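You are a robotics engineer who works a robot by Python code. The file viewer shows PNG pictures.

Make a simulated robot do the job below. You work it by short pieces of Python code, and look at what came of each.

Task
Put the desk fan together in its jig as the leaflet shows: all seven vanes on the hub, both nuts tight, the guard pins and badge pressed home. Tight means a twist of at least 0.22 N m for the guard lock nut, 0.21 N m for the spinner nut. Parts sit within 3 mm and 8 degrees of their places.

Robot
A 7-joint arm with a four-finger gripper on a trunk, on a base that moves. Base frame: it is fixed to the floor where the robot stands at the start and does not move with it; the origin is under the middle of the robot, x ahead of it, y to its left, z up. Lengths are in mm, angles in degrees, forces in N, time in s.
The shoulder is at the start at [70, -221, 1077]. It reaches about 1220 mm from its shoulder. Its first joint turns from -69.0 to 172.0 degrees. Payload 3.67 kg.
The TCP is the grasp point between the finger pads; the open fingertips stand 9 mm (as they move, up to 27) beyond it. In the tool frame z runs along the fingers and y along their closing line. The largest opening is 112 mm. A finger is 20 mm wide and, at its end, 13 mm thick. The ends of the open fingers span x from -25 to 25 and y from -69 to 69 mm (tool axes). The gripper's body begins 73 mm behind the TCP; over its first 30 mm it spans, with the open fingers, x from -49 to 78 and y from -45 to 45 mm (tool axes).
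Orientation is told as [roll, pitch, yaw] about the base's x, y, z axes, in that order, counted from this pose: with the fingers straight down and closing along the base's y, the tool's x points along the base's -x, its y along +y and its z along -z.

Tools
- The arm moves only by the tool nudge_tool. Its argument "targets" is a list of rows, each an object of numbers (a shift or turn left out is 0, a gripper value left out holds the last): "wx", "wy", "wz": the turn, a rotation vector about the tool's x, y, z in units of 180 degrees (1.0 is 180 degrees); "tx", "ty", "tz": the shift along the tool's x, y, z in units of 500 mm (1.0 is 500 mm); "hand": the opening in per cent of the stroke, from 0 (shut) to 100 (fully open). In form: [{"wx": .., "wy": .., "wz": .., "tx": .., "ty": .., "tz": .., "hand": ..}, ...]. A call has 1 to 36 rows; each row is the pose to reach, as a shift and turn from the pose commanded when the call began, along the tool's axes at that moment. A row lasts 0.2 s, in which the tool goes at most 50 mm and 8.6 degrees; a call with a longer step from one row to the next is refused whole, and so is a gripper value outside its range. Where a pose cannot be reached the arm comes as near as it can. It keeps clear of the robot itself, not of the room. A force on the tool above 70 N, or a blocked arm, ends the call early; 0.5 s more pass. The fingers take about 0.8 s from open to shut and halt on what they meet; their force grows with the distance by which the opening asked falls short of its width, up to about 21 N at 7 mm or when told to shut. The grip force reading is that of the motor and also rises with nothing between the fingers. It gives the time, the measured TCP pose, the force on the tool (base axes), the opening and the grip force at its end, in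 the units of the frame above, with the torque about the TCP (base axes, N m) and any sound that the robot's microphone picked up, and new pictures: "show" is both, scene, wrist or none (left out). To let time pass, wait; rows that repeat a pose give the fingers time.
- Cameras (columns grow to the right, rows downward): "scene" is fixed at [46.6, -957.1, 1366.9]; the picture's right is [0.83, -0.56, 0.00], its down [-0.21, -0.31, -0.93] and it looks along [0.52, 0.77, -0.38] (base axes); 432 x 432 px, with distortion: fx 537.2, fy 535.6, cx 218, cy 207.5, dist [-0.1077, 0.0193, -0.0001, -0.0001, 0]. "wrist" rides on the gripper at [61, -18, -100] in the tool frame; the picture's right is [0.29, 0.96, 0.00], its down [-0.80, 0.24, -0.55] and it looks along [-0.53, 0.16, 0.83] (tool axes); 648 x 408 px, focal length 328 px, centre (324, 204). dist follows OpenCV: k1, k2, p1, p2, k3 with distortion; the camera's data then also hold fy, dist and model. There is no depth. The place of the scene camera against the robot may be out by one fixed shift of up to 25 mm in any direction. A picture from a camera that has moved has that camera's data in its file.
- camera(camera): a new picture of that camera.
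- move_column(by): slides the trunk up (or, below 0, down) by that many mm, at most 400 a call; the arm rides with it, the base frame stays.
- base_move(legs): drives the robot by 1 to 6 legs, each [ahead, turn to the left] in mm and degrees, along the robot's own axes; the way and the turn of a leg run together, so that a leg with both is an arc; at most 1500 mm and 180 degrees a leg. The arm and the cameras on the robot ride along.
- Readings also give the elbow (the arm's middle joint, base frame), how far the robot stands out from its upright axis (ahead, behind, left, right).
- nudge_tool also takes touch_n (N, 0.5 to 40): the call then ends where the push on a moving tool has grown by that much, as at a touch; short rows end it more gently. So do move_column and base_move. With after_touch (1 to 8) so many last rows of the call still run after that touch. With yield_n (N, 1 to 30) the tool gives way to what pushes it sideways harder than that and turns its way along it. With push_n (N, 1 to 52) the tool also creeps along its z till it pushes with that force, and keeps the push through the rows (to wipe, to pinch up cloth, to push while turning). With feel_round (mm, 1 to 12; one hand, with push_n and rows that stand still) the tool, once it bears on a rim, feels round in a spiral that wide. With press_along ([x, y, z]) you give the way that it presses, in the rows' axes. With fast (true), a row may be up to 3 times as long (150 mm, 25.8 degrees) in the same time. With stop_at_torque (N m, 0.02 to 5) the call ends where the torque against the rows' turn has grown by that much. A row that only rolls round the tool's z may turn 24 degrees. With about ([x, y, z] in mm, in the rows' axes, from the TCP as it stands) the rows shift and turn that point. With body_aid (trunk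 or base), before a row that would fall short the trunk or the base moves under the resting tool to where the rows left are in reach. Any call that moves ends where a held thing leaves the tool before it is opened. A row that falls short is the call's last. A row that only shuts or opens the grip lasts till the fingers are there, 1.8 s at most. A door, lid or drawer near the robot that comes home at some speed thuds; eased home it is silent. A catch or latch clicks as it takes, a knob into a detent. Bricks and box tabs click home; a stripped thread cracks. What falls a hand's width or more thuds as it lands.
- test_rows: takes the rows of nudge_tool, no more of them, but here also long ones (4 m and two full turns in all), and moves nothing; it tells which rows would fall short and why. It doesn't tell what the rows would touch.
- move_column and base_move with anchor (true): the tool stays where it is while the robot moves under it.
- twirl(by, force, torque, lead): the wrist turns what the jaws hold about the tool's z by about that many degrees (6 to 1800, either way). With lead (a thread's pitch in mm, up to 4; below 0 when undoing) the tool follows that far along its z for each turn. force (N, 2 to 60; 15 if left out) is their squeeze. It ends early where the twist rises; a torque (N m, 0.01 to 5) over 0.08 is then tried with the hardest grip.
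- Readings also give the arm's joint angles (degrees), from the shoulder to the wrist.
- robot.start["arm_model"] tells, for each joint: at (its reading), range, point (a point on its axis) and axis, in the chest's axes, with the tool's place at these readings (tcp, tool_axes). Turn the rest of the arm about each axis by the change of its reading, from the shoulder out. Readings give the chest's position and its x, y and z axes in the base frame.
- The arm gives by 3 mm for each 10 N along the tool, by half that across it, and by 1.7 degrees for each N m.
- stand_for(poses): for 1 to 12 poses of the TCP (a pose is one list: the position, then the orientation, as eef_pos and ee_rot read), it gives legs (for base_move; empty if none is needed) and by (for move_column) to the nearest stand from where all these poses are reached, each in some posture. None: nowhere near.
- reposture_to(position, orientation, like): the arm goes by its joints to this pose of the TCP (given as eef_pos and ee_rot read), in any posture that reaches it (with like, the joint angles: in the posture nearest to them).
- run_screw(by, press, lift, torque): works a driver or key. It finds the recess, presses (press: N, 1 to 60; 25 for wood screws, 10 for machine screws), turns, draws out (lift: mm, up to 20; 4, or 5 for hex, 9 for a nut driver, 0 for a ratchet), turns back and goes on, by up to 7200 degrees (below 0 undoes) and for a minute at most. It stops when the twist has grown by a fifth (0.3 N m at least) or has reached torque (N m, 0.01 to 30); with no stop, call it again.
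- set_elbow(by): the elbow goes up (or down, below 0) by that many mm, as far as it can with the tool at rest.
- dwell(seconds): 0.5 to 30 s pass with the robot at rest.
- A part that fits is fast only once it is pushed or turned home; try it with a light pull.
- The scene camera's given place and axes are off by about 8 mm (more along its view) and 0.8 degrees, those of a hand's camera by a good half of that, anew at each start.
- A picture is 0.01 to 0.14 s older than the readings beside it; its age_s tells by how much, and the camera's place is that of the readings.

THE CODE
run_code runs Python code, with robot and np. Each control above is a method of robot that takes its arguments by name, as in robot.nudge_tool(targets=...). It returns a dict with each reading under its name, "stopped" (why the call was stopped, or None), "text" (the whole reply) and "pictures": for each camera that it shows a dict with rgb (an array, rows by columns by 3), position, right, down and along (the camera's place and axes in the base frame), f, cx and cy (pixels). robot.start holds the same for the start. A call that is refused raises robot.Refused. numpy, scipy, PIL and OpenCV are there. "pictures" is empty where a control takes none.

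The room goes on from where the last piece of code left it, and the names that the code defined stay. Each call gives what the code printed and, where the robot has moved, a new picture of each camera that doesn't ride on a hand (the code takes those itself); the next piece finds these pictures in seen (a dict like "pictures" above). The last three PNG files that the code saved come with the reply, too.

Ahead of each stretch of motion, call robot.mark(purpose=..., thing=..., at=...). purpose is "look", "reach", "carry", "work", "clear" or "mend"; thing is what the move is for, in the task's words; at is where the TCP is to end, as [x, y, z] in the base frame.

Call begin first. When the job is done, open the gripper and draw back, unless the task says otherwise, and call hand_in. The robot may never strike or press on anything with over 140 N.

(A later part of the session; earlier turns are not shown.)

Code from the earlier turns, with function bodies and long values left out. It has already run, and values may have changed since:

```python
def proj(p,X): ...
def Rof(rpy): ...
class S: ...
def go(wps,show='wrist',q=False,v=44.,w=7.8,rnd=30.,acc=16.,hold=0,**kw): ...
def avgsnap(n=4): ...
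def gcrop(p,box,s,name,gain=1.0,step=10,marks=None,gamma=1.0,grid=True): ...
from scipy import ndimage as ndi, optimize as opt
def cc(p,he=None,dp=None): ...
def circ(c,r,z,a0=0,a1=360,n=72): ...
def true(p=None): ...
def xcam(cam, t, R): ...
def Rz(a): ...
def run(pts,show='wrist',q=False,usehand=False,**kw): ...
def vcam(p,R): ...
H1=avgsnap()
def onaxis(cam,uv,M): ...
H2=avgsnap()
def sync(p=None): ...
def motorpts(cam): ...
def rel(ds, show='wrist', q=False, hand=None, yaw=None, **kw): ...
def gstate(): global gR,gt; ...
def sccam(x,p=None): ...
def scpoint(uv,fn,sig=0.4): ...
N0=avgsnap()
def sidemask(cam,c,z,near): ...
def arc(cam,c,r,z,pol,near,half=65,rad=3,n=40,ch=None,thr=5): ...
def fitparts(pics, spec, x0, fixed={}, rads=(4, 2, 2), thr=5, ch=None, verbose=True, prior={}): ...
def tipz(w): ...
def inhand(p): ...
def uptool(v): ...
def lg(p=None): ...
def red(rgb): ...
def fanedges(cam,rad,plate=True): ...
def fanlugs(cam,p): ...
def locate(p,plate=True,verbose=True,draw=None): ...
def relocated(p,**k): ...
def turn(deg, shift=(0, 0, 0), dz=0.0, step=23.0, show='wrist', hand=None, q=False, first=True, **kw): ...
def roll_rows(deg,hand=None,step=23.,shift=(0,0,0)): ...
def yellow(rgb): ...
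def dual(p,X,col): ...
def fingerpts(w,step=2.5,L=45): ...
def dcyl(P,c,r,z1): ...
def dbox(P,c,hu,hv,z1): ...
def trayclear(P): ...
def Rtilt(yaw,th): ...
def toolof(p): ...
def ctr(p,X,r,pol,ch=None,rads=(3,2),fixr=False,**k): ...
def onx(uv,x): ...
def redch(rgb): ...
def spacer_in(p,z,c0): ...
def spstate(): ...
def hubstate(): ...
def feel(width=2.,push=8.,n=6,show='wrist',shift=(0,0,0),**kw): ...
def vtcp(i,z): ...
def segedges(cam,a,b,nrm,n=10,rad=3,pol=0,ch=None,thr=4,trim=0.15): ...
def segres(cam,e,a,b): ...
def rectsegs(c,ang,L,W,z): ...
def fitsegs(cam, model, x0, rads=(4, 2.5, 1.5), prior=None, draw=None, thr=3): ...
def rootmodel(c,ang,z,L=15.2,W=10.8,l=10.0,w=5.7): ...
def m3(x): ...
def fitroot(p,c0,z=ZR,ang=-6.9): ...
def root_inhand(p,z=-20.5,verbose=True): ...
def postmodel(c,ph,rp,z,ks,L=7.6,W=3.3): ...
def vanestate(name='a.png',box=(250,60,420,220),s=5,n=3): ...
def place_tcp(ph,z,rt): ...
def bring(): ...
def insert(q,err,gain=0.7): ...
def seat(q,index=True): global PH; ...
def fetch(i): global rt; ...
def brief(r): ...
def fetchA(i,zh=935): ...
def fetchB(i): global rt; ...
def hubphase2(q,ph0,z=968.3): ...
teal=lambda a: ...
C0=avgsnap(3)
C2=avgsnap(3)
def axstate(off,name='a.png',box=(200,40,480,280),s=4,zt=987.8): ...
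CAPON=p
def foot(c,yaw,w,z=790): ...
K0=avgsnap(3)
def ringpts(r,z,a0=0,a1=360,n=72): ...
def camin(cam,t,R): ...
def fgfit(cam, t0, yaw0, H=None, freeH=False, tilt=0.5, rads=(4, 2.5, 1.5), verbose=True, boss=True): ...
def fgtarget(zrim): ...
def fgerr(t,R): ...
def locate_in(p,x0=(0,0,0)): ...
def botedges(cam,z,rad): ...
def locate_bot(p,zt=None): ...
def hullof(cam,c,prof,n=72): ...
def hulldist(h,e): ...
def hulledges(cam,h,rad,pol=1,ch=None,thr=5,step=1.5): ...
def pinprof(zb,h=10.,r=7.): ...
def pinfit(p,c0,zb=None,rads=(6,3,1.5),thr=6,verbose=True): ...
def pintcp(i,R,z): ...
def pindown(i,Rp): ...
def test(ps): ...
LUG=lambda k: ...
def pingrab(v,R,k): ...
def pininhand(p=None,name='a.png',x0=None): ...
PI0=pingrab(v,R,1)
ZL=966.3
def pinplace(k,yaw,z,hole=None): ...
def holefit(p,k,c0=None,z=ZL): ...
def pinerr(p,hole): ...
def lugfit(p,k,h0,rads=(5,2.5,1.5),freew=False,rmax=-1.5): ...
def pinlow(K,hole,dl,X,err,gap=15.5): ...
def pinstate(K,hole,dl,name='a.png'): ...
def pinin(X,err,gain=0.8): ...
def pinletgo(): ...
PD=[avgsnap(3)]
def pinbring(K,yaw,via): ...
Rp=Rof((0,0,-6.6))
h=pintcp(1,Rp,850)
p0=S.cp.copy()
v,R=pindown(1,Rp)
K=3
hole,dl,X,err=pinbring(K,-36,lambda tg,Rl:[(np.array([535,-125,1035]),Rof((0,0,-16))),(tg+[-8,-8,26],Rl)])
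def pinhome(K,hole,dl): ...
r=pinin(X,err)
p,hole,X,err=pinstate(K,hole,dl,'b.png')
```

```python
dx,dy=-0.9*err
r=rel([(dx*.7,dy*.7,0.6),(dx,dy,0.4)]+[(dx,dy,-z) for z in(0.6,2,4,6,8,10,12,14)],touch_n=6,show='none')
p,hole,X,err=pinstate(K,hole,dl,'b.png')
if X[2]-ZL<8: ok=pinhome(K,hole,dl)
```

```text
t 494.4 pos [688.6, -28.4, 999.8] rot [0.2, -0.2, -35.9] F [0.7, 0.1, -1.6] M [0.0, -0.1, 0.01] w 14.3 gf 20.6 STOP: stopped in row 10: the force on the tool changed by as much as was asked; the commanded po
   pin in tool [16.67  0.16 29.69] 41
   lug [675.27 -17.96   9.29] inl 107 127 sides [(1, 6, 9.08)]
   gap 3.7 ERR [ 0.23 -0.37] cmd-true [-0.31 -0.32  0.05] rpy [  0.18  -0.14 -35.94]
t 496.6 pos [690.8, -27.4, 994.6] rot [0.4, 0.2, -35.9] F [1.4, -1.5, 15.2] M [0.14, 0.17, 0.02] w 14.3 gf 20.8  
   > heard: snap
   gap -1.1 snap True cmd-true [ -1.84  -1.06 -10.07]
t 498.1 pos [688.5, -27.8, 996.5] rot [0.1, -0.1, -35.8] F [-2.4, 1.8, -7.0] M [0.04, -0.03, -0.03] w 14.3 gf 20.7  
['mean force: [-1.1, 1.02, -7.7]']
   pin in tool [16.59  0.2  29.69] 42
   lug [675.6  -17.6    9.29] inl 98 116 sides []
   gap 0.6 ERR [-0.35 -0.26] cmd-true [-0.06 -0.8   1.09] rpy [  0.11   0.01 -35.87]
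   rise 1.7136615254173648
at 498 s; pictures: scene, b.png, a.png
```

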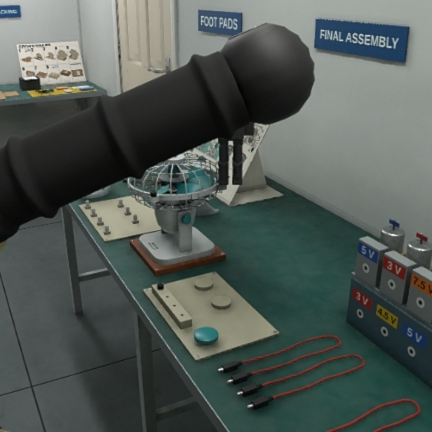

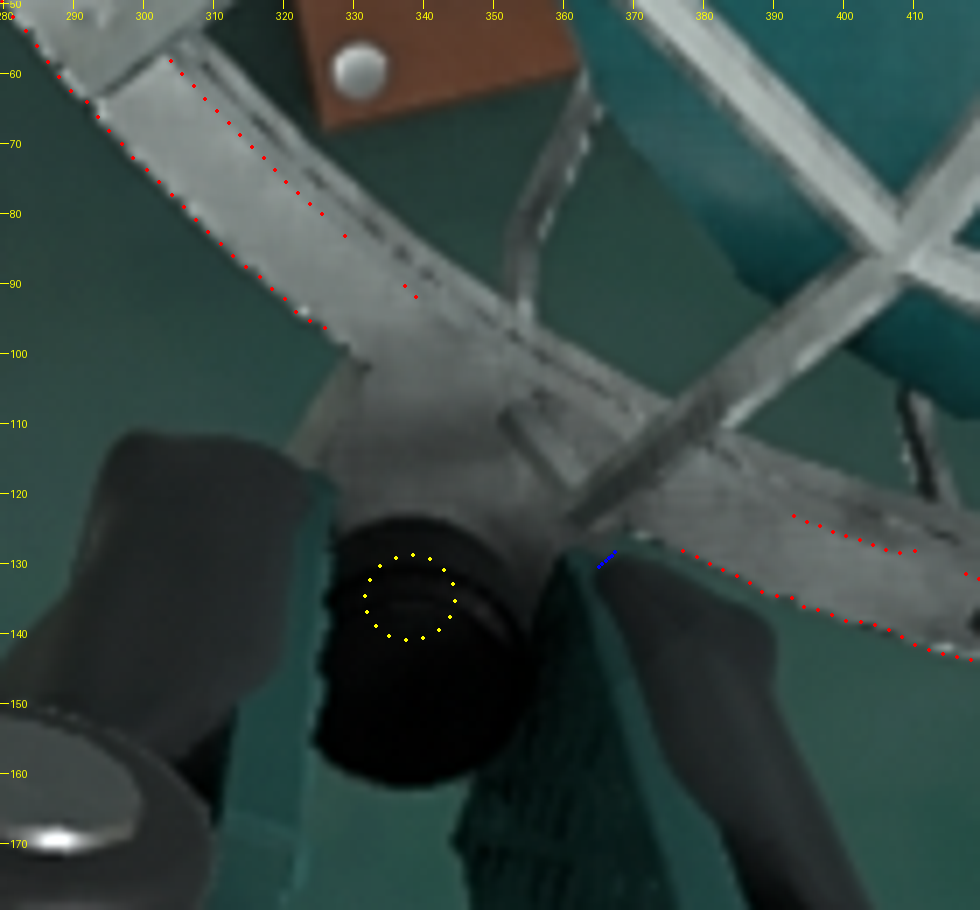

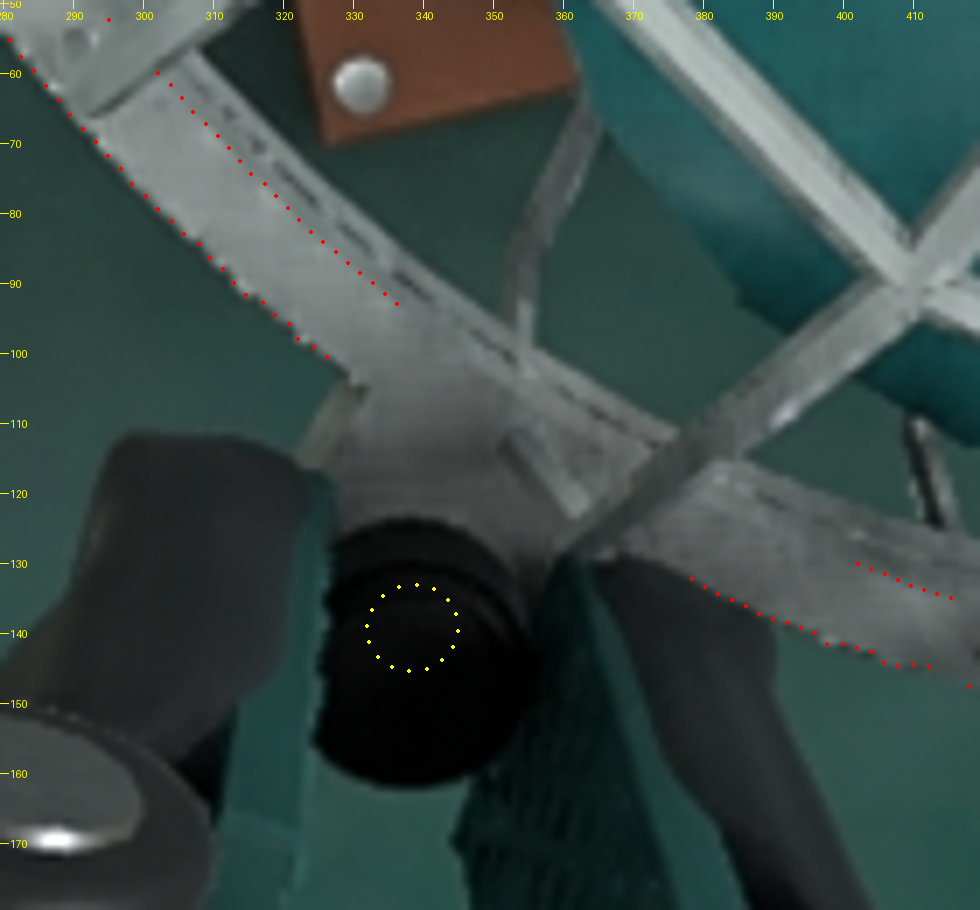

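```python
robot.mark(purpose='clear',thing='guard pin',at=[*S.cp[:2],1045])
r=rel([(0,0,-1.8)]*2,hand=[16,21],show='none'); PD.append(avgsnap(3)); gcrop(PD[-1],(280,50,420,180),7,'a.png',1.2,gamma=0.9)
XP=19.3; h=pintcp(0,Rp,850)
robot.mark(purpose='reach',thing='guard pin',at=list(pintcp(0,Rp,831)))
p0=S.cp.copy()
r=go([(p0+[2,-4,52],S.cR,21),(np.array([520,-112,1035]),Rof((0,0,-14)),21),(h+[0,-6,80],Rp,21),(h,Rp,21)],rnd=22,acc=14,hold=1,show='none')
assert r['stopped'] is None and 'out of reach' not in r['text']; print(r['joint angles'])
v,R=pindown(0,Rp)
```

```text
t 498.8 pos [689.1, -26.4, 997.2] rot [0.1, 0.0, -35.9] F [-0.3, -0.5, 0.1] M [-0.01, 0.02, 0.0] w 23.8 gf 0.1  
t 501.6 pos [494.7, -89.2, 851.6] rot [0.0, 0.0, -7.0] F [-0.7, 0.7, -0.5] M [-0.02, -0.02, 0.03] w 23.8 gf 0.0  
[110.5, 41.6, 66.6, 129.0, 96.2, 73.3, -89.7]
pin [473.78 -88.25] 67 70
   cmd-true [-0.84 -1.92 -1.93]
t 502.8 pos [494.6, -90.0, 832.2] rot [0.0, -0.1, -7.0] F [-0.9, -0.4, 0.2] M [0.01, -0.01, 0.03] w 23.8 gf 0.0  
pin [475.14 -88.65] 37 56
   head bottom in tool [19.25 -1.3  30.67] cmd-true [-1.44 -0.76 -1.41]
at 503 s; pictures: scene, a.png, c.png, b.png
```

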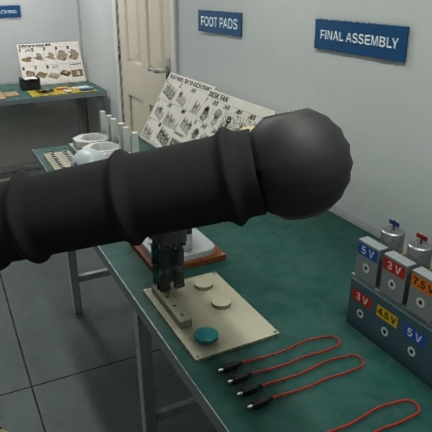

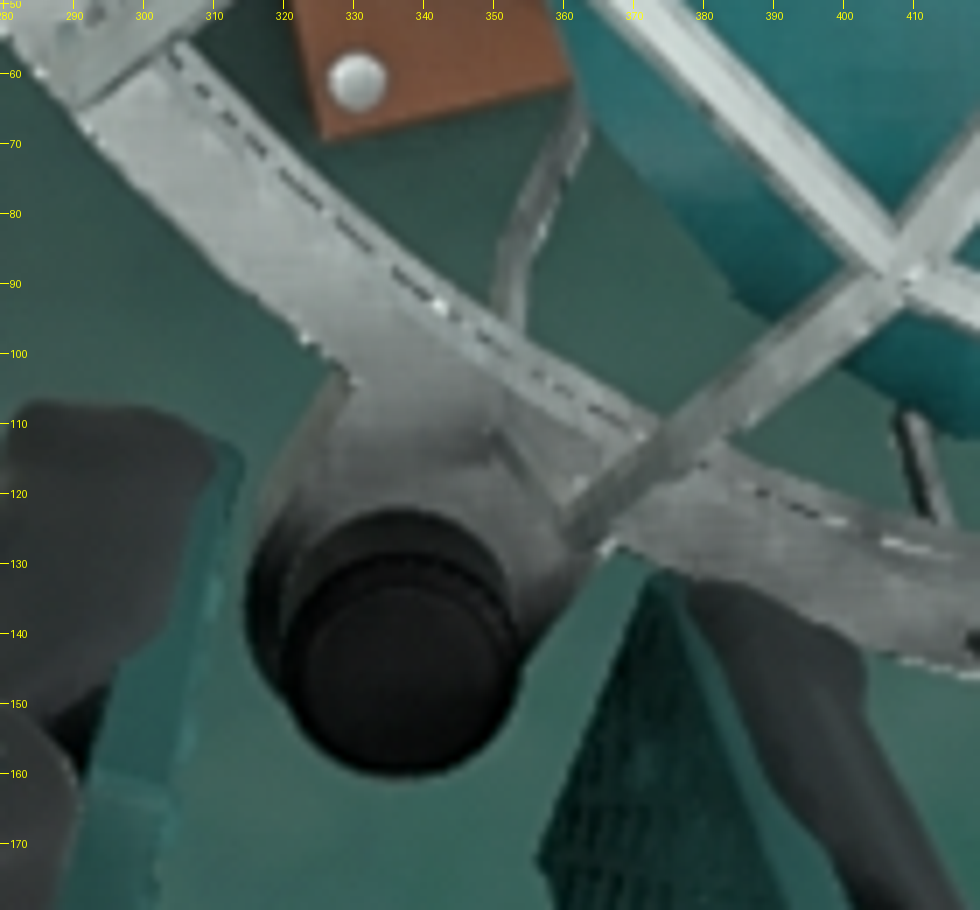

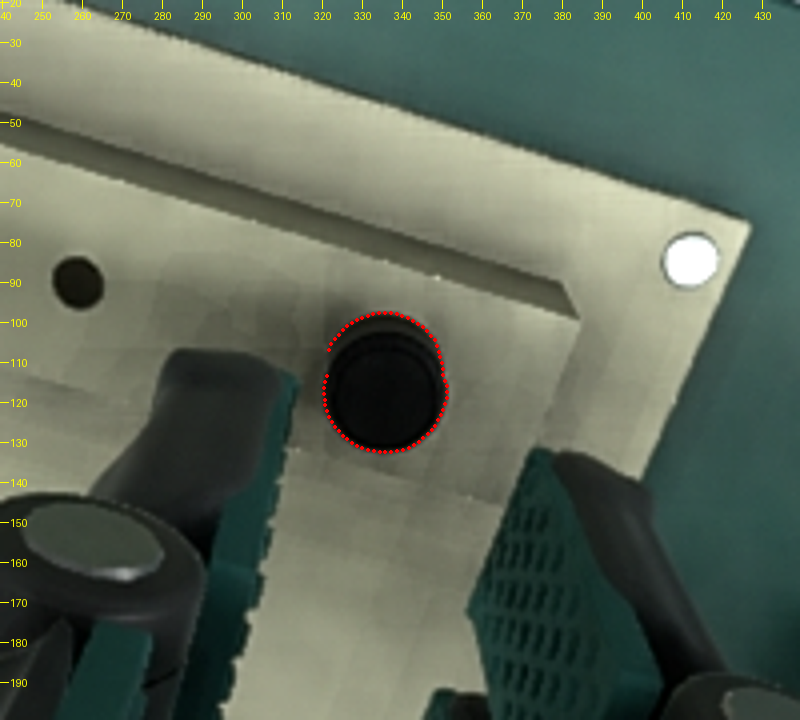

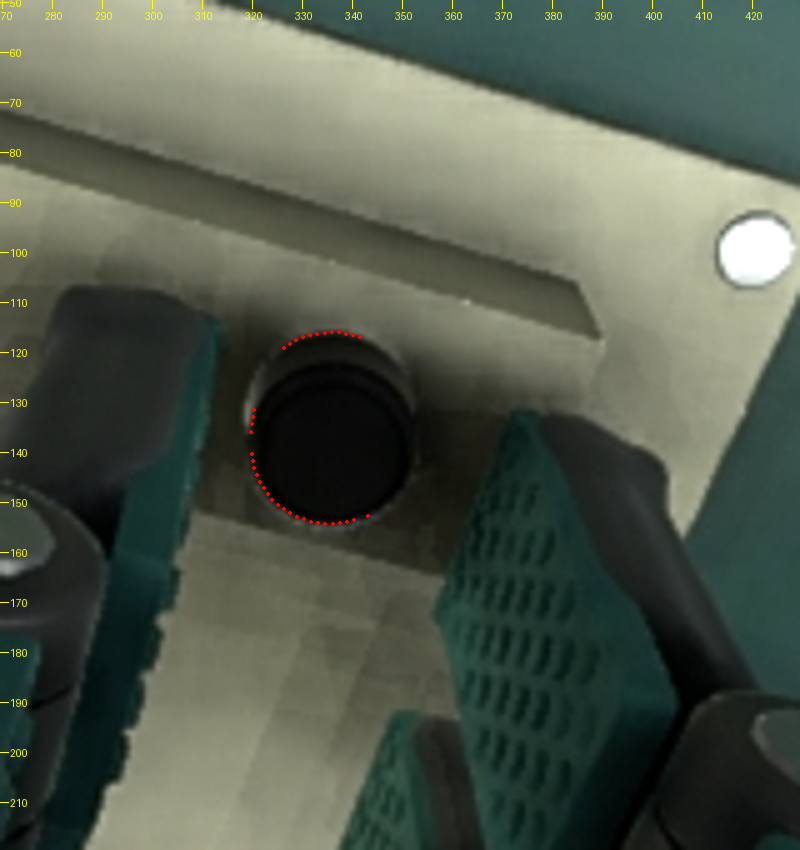

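```python
K=0; pingrab(v,R,K)
hole,dl,X,err=pinbring(K,23,lambda tg,Rl:[(np.array([505,-85,1080]),Rof((0,0,-2))),(tg+[-4,-4,52],Rl)])
```

```text
t 504.1 pos [493.4, -91.5, 832.8] rot [0.1, 0.0, -7.0] F [-0.9, -0.1, 1.5] M [0.05, -0.01, 0.0] w 13.9 gf 19.2  
   depth 30.320003100427783
t 506.0 pos [493.6, -91.4, 863.7] rot [0.1, -0.1, -7.0] F [-0.8, -0.2, 0.1] M [0.01, -0.02, 0.0] w 13.9 gf 18.8  
   pin in tool [18.82 -0.01 30.32] 49
t 509.8 pos [710.8, 151.2, 1028.6] rot [0.2, 0.3, 22.8] F [-0.5, 1.0, 0.0] M [-0.01, 0.0, -0.02] w 13.9 gf 18.5  
[111.3, 10.5, 79.5, 81.0, 112.0, 87.3, -134.8]
   pin in tool [18.83 -0.04 30.32] 50
   hole [693.2 143.5] n 32 rms 0.2
   gap 32.1 ERR [-0.15  0.56] cmd-true [-0.69  0.78  1.04] rpy [ 0.19  0.37 22.76]
   lug [693.23 143.68   9.04] inl 141 173 sides [(1, 20, 8.99), (-1, 20, 9.08)]
   dl [-0.04 -0.18]
t 511.3 pos [709.6, 151.1, 1013.4] rot [0.2, 0.3, 22.7] F [-0.8, 0.0, 0.4] M [-0.02, -0.03, 0.01] w 13.9 gf 18.5  
   pin in tool [18.84 -0.04 30.32] 53
   lug [693.62 143.36   9.29] inl 89 120 sides [(1, 20, 9.19)]
   gap 16.9 ERR [-1.81  0.83] cmd-true [ 0.64  0.53 -0.33] rpy [ 0.19  0.4  22.68]
at 511 s; pictures: scene, b.png, a.png
```

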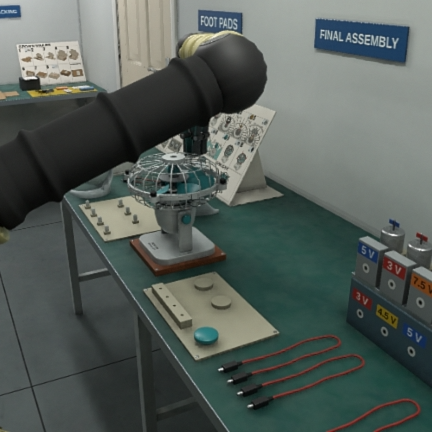

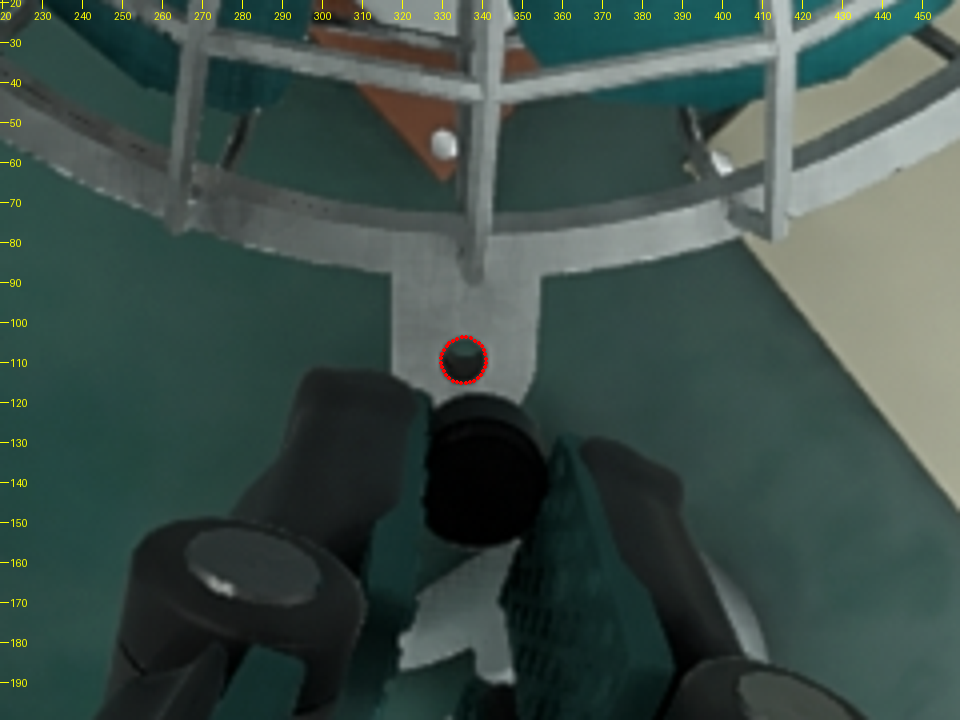

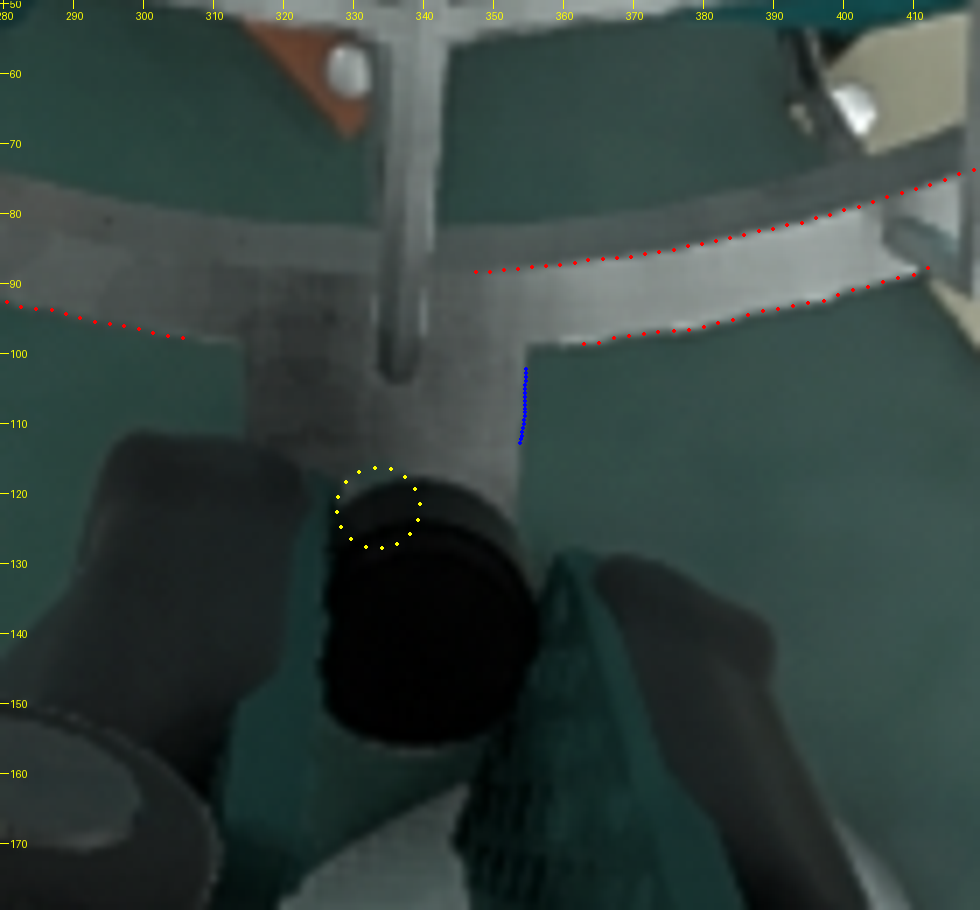

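```python
LW=9.05; dl=np.array([-0.04,-0.18])
p,hole,X,err=pinstate(K,hole,dl,'b.png')
r=pinin(X,err,gain=0.8)
p,hole,X,err=pinstate(K,hole,dl,'b.png')
if X[2]-ZL<8: ok=pinhome(K,hole,dl)
```

```text
pin in tool [18.84 -0.03 30.32] 54
   lug [693.46 143.51   9.05] inl 95 126 sides [(1, 20, 8.97)]
   gap 16.9 ERR [-1.65  0.69] cmd-true [ 0.64  0.53 -0.33] rpy [ 0.19  0.4  22.68]
t 513.7 pos [711.4, 150.7, 1001.5] rot [0.1, 0.6, 22.7] F [-0.7, -0.7, -1.2] M [-0.01, 0.02, 0.0] w 13.9 gf 18.5 STOP: stopped in row 10: the force on the tool changed by as much as was asked; the commanded po
   pin in tool [18.77 -0.03 30.32] 35
   lug [693.26 143.58   9.05] inl 78 91 sides []
   gap 5.1 ERR [0.41 0.24] cmd-true [ 0.11 -0.28 -0.02] rpy [ 0.15  0.67 22.74]
t 516.0 pos [712.0, 152.1, 995.9] rot [0.1, 0.5, 22.9] F [-1.4, -0.7, 17.7] M [-0.13, 0.36, -0.04] w 13.9 gf 19.2  
   > heard: snap
   gap -0.7 snap True cmd-true [-0.36 -1.45 -9.46]
t 517.5 pos [711.9, 152.1, 995.8] rot [0.0, 0.0, 22.8] F [-4.1, -0.3, -5.3] M [0.01, 0.04, 0.0] w 13.9 gf 19.0  
['mean force: [-3.46, -0.96, -5.62]']
   pin in tool [18.68  0.39 30.32] 38
   lug [694.08 144.73   9.05] inl 78 92 sides []
   gap -0.7 ERR [0.07 0.67] cmd-true [-0.16 -1.41  2.87] rpy [ 0.02  0.14 22.78]
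   rise -0.0728342801061217
at 518 s; pictures: scene, b.png, a.png
```

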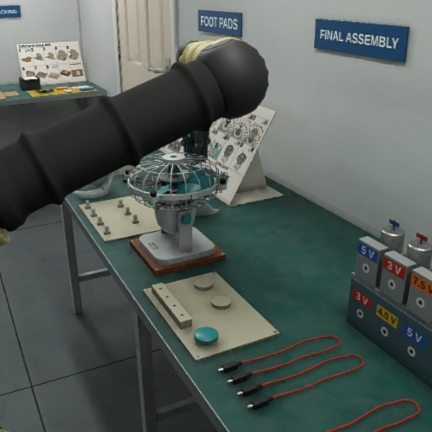

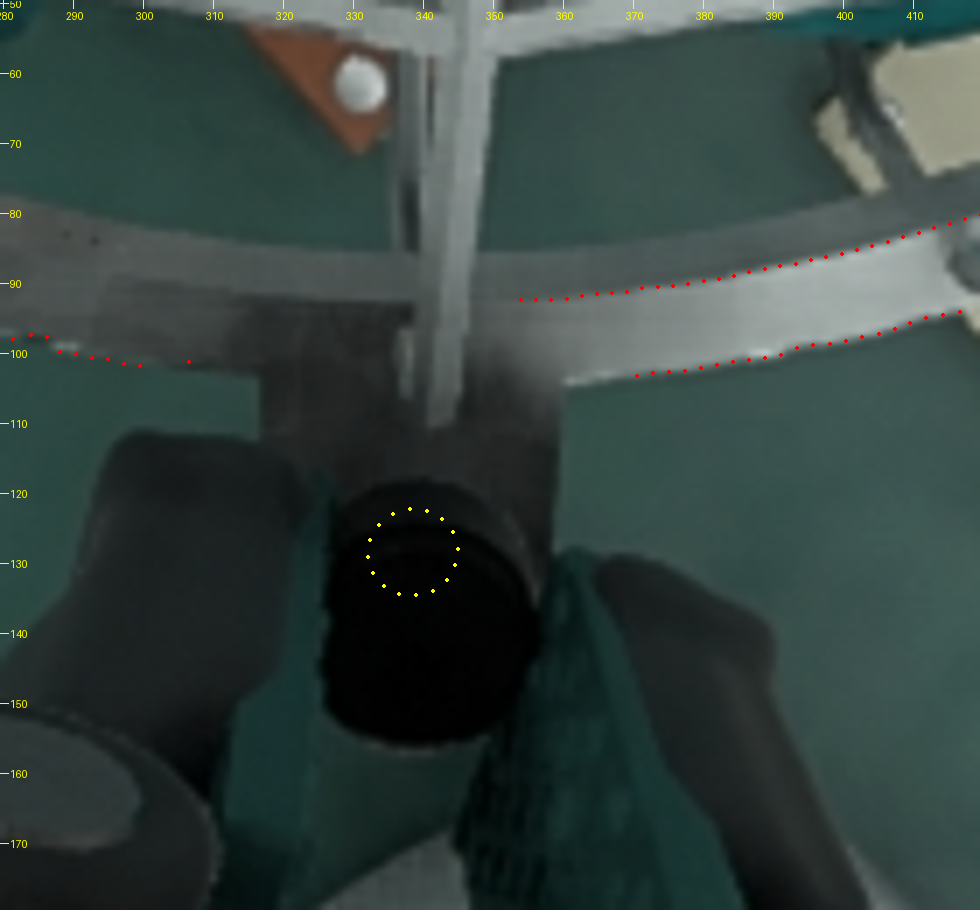

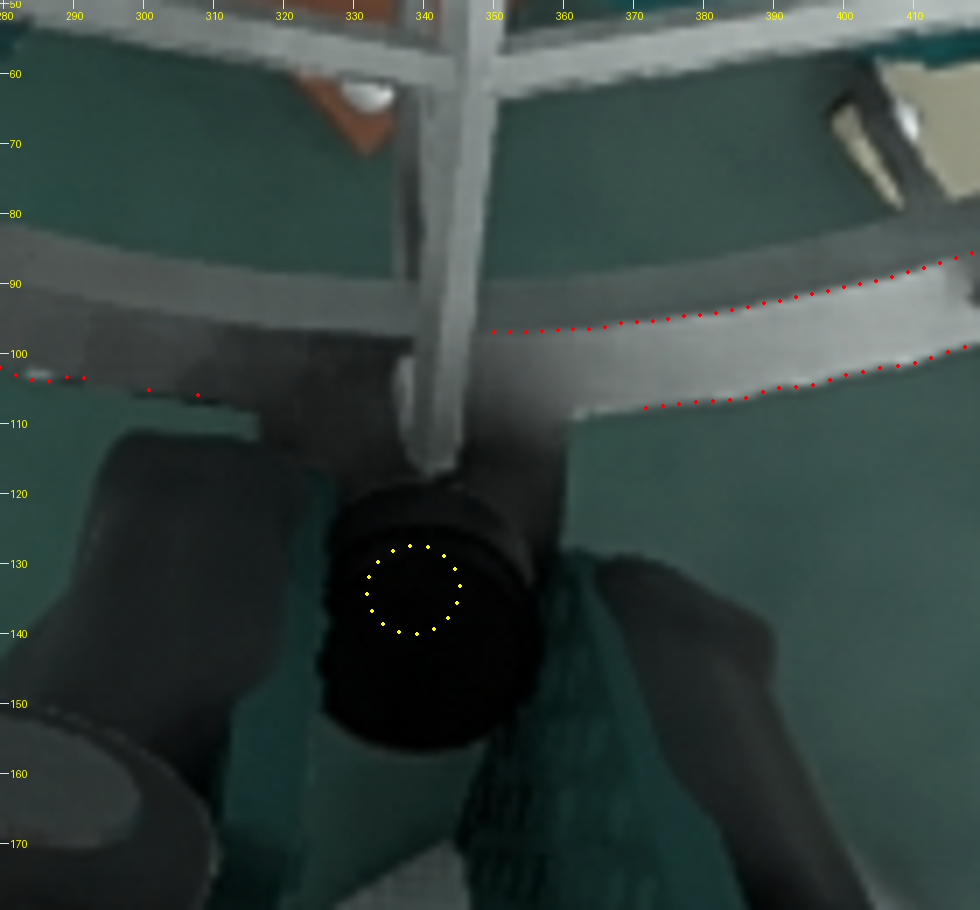

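```python
def bprof(zb,hs,r,hd=2.5): return [(r,zb),(r,zb+hs),(r*0.7,zb+hs+hd*0.55),(r*0.35,zb+hs+hd*0.9)]
tealc=lambda cam:(cam['rgb'][...,1].astype(float)+cam['rgb'][...,2])/2-cam['rgb'][...,0]
views=[K0,N0,C0,C2,CAPON,H2,H1,PI0]
x=np.r_[470,-267.5,791,7,22,np.zeros(3*len(views))]
for rad in(8,4,2.5):
    obs=[]
    for k,p in enumerate(views):
        cam=cc(p,dp=np.r_[x[5+3*k:8+3*k],0,0,0]); e=hulledges(cam,hullof(cam,x[:2],bprof(*x[2:5])),rad,pol=-1,ch=tealc(cam),thr=4,step=3)
        if len(e)>5: obs.append((k,e))
    def f(x):
        return np.concatenate([hulldist(hullof(cc(views[k],dp=np.r_[x[5+3*k:8+3*k],0,0,0]),x[:2],bprof(*x[2:5]),n=72),e) for k,e in obs]+[x[5:]/0.7*0.5])
    s=opt.least_squares(f,x,loss='cauchy',f_scale=0.6,max_nfev=15); x=s.x
print(x[:5],(abs(s.fun)<.6).mean(),[(k,len(e)) for k,e in obs]); BD=x[:5].copy()
for nm,p in(('a.png',C0),('b.png',N0),('c.png',CAPON)):
    cam=cc(p); uv=proj(cam,[[*BD[:2],BD[2]+4]])[0].astype(int); hw=75 if p is not CAPON else 30
    gcrop(p,(uv[0]-hw,uv[1]-hw,uv[0]+hw,uv[1]+hw),450/hw,nm,1.3,marks=[(proj(cam,circ(BD[:2],BD[4],BD[2],n=36)),'red'),(proj(cam,circ(BD[:2],BD[4],BD[2]+BD[3],n=36)),'yellow')])
```

```text
[ 470.13 -267.01  795.42    6.74   21.  ] 0.8374485596707819 [(0, 102), (1, 99), (2, 59), (3, 34), (4, 27), (5, 30), (6, 27), (7, 84)]
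at 518 s; pictures: a.png, b.png, c.png
```

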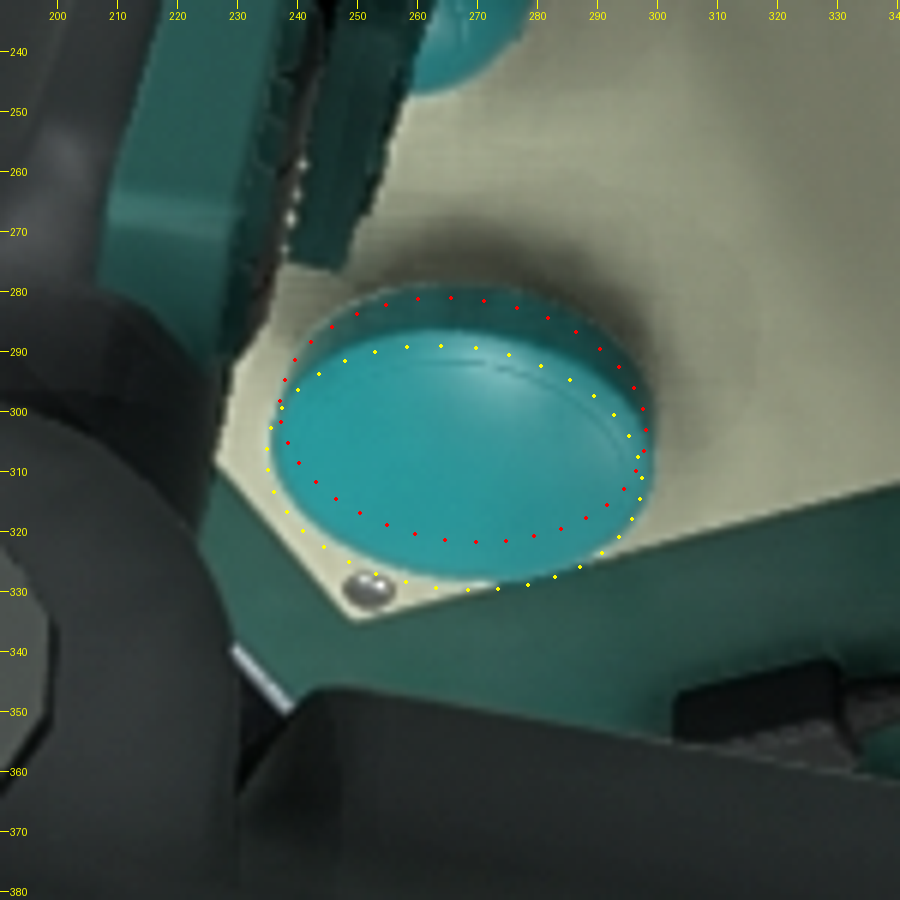

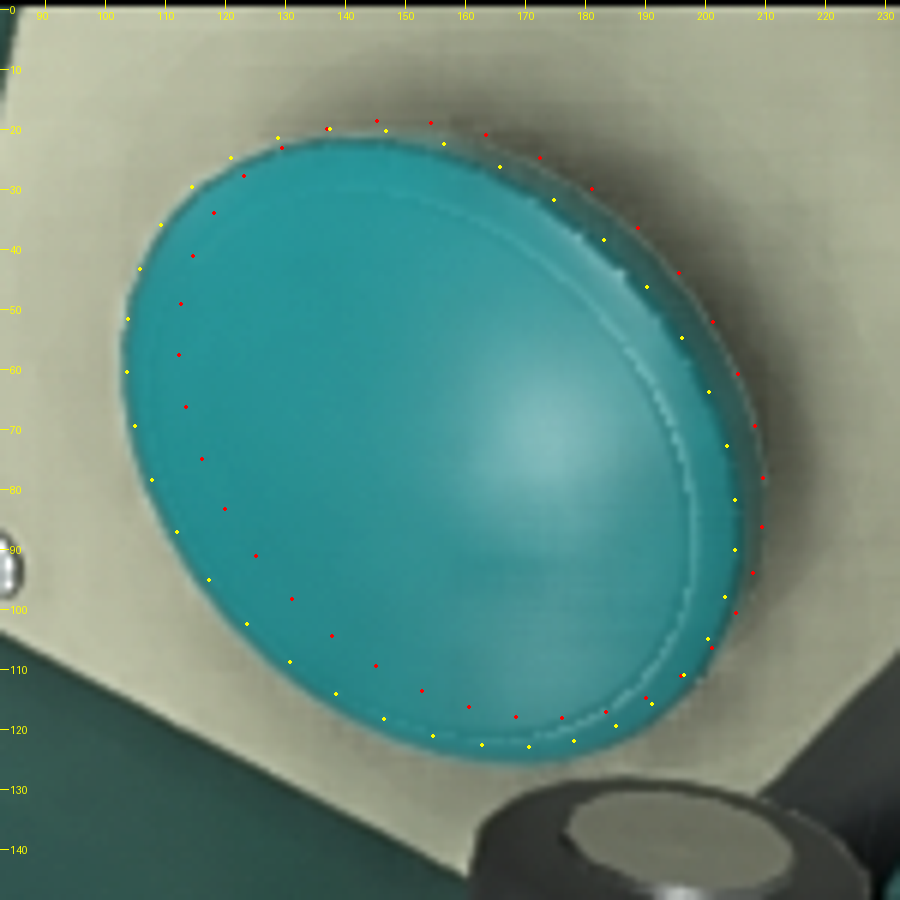

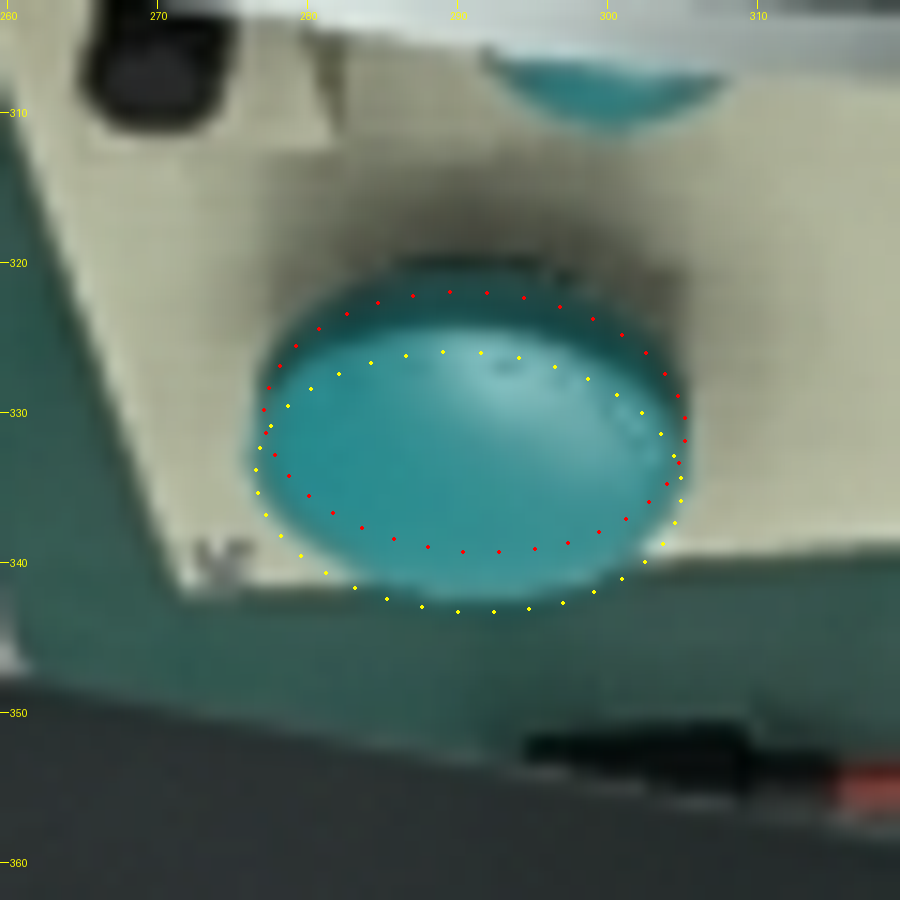

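```python
robot.mark(purpose='clear',thing='guard pin',at=[*S.cp[:2],1055])
r=rel([(0.2,0.6,-2.2)]*2,hand=[16,21],show='none'); PD.append(avgsnap(3)); gcrop(PD[-1],(280,50,420,180),6,'b.png',1.5,gamma=0.8)
Rb=Rof((0,0,-6.6)); h=np.array([*BD[:2],848])
robot.mark(purpose='reach',thing='badge',at=[*BD[:2],822.5])
p0=S.cp.copy()
r=go([(p0+[2,2,78],S.cR,21),(np.array([520,-170,1062]),Rof((0,0,-2)),47),(h+[0,0,80],Rb,47),(h,Rb,47)],rnd=24,acc=14,hold=1,show='none')
assert r['stopped'] is None and 'out of reach' not in r['text']; print(r['joint angles'])
B0=avgsnap(4); print(S.cp-true(B0)[0])
def badgefit(p,x0,free=(0,1),rads=(6,3,2)):
    cam=cc(p); x=np.array(x0,float); free=list(free)
    for rad in rads:
        e=hulledges(cam,hullof(cam,x[:2],bprof(*x[2:5])),rad,pol=-1,ch=tealc(cam),thr=3,step=2)
        def f(y):
            z=x.copy(); z[free]=y; return hulldist(hullof(cam,z[:2],bprof(*z[2:5])),e)
        s=opt.least_squares(f,x[free],loss='cauchy',f_scale=0.6); x[free]=s.x
    inl=abs(s.fun)<.8; print('badge',x,inl.sum(),len(e)); return x,e[inl]
xb,e=badgefit(B0,BD); cam=cc(B0)
gcrop(B0,(230,60,420,230),6,'a.png',1.4,marks=[(e,'red'),(proj(cam,circ(xb[:2],xb[4],xb[2]+xb[3],n=36)),'yellow')])
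```

```text
t 519.1 pos [712.7, 151.7, 996.1] rot [0.0, 0.0, 22.8] F [-0.3, -0.4, 0.5] M [-0.01, 0.0, -0.01] w 22.8 gf 0.0  
t 523.6 pos [475.8, -266.1, 844.2] rot [0.3, -0.5, -6.6] F [0.0, 0.8, 0.6] M [-0.01, -0.01, -0.02] w 52.4 gf 0.1  
[110.9, 66.0, 64.3, 134.1, 91.2, 79.2, -107.3]
[-5.25 -0.9   3.74]
badge [ 469.18 -269.03  795.42    6.74   21.  ] 95 125
at 524 s; pictures: scene, b.png, a.png
```

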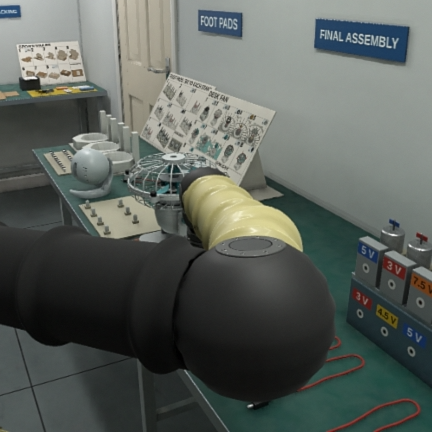

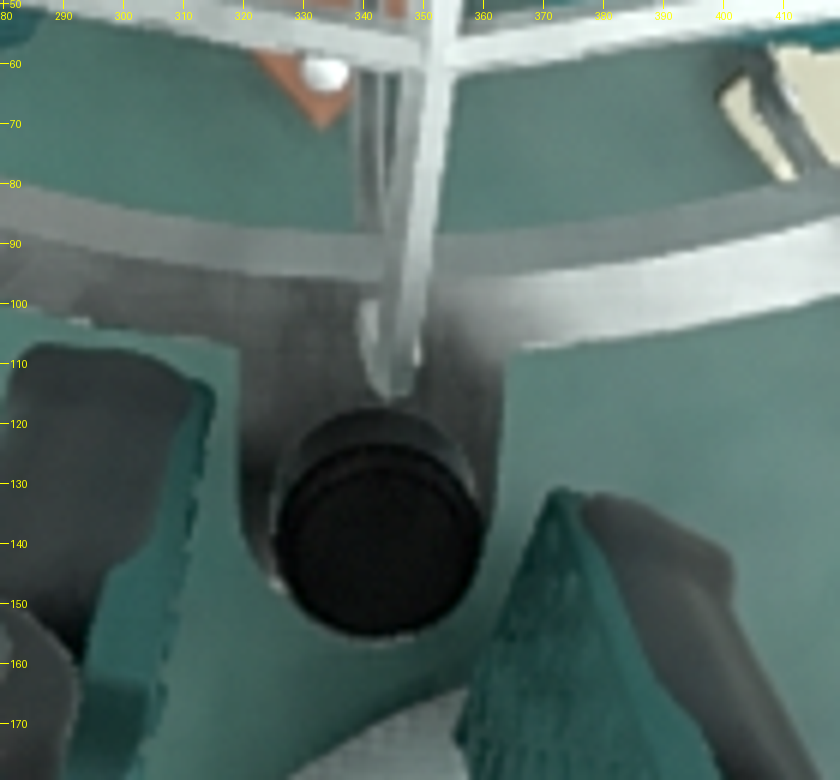

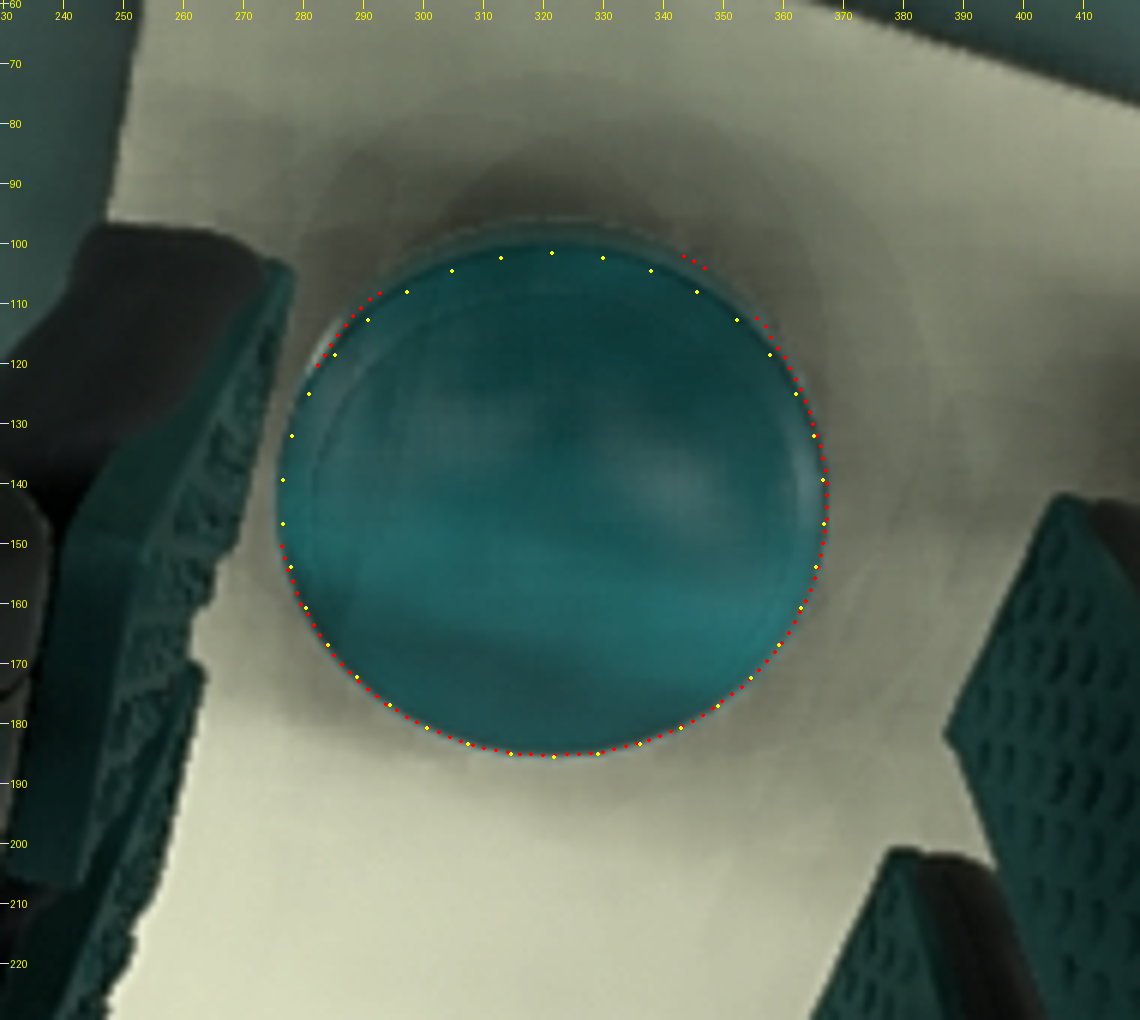

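```python
gch=lambda a:a[...,1]
d,Es=fitparts([C0,N0,B0,K0,PI0,C2],[('r','zs',0,True,50),('r','zs',1,False,70),('r','zb',0,True,40)],dict(cx=469.6,cy=-268,zs=800.5,zb=794,r=21.5),rads=(2.5,2,1.5),thr=2.5,ch=lambda a:a[...,0]*0.7+a[...,1]*0.3)
BF=d
for nm,k,p in(('a.png',0,C0),('b.png',2,B0)):
    cam=cc(p); uv=proj(cam,[[*BD[:2],BD[2]+4]])[0].astype(int); hw=55
    gcrop(p,(uv[0]-hw,uv[1]-hw,uv[0]+hw,uv[1]+hw),450/hw,nm,1.5,marks=[(e,'white') for kk,_,_,_,e in Es if kk==k]+[(proj(cam,circ((d['cx'],d['cy']),d['r'],d['zb'],n=36)),'red'),(proj(cam,circ((d['cx'],d['cy']),d['r'],d['zs'],n=36)),'yellow')])
```

```text
{'cx': 469.62, 'cy': -268.97, 'zs': 800.19, 'zb': 794.03, 'r': 21.58} inl 0.57 544
at 524 s; pictures: a.png, b.png
```

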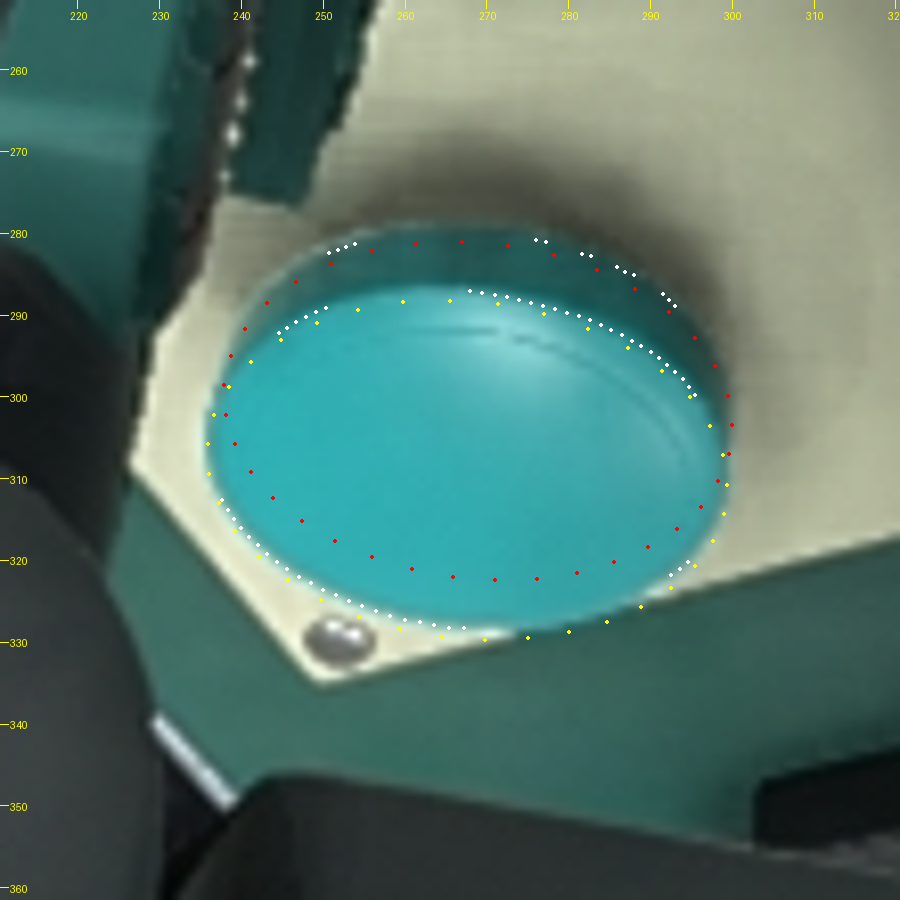

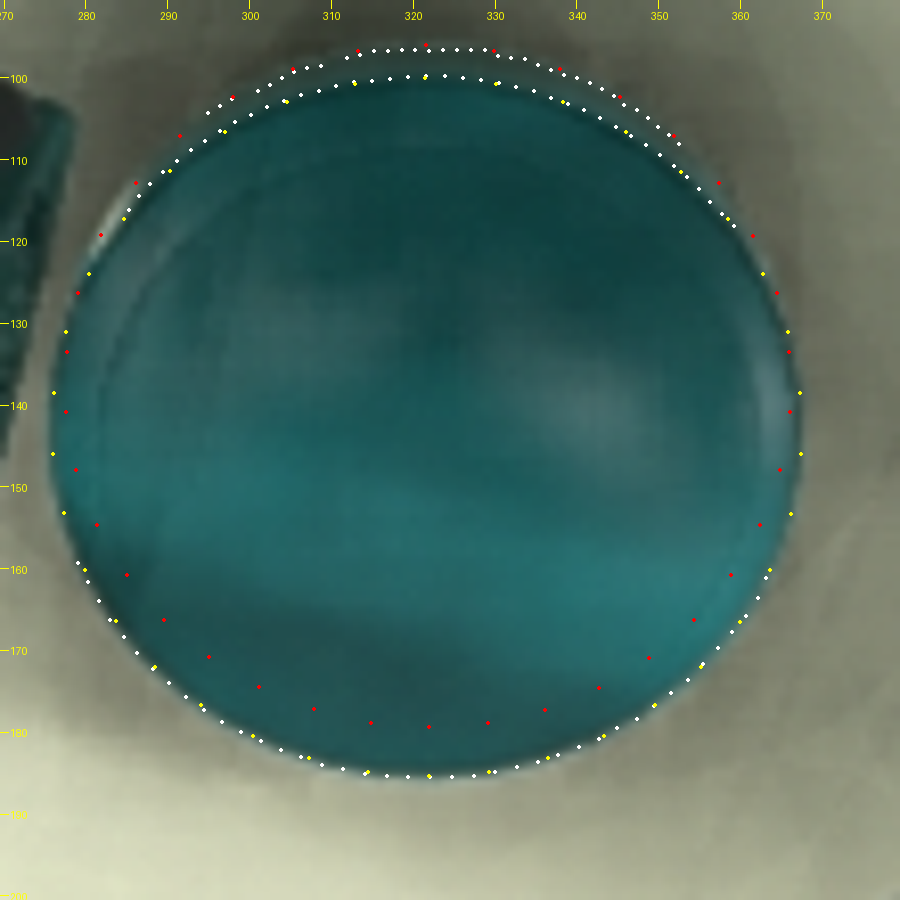

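```python
bspec=[('r','zs',0,True,50),('r','zs',1,False,85)]
def bfit(p,c,zs=800.2,rads=(5,2.5,1.5),free=False):
    x0=dict(cx=c[0],cy=c[1]); fx=dict(r=21.58)
    (x0 if free else fx)['zs']=zs
    d,Es=fitparts([p],[('r','zs',1,False,95)],x0,fixed=fx,rads=rads[:2],thr=3,ch=lambda a:a[...,0]*0.7+a[...,1]*0.3,verbose=False)
    x0={k:d[k] for k in x0}
    return fitparts([p],bspec,x0,fixed=fx,rads=(1.5,1.5),thr=2,ch=lambda a:a[...,0]*0.7+a[...,1]*0.3)
t,R=true(B0); S.cp=0.45*t+0.55*S.cp
cb=np.array([BF['cx'],BF['cy']]); tg=np.array([*cb,832.])
r=go([(tg+[0,0,5],Rb),(tg,Rb)],v=8,acc=4,rnd=4,hold=1,show='none')
B1=avgsnap(3); d,Es=bfit(B1,cb); t,R=true(B1); v=R.T@(np.array([d['cx'],d['cy'],794])-t); print('rim bottom in tool',v,S.cp-t)
assert np.linalg.norm(v[:2])<4
dd=R@np.array([0.7*v[0],0.7*v[1],0]); D=28.7-v[2]
r=rel([(dd[0],dd[1],D*f) for f in(.12,.4,.7,.92,1,1)],touch_n=4,show='none')
B2=avgsnap(3); d,Es=bfit(B2,(d['cx'],d['cy'])); t,R=true(B2); v=R.T@(np.array([d['cx'],d['cy'],794])-t); print('rim bottom in tool',v,S.cp-t)
gcrop(B2,(230,80,420,250),6,'a.png',1.6,marks=[(e,'red') for _,_,_,_,e in Es])
```

```text
t 524.5 pos [471.3, -269.7, 831.4] rot [0.3, -0.4, -6.6] F [0.8, 0.4, 0.1] M [-0.03, 0.0, 0.0] w 52.4 gf 0.0  
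{'r': 21.58, 'zs': 800.2, 'cx': 469.33, 'cy': -269.76} inl 0.55 80
rim bottom in tool [ 1.9  -0.51 37.16] [-1.4   0.66  0.83]
t 525.9 pos [468.8, -270.1, 820.8] rot [0.3, -0.5, -6.6] F [0.0, 0.0, 0.4] M [-0.03, 0.01, -0.03] w 52.4 gf 0.1  
{'r': 21.58, 'zs': 800.2, 'cx': 468.43, 'cy': -269.07} inl 0.59 80
rim bottom in tool [ 0.71  0.69 26.73] [-0.56  0.8   2.81]
at 526 s; pictures: scene, a.png
```

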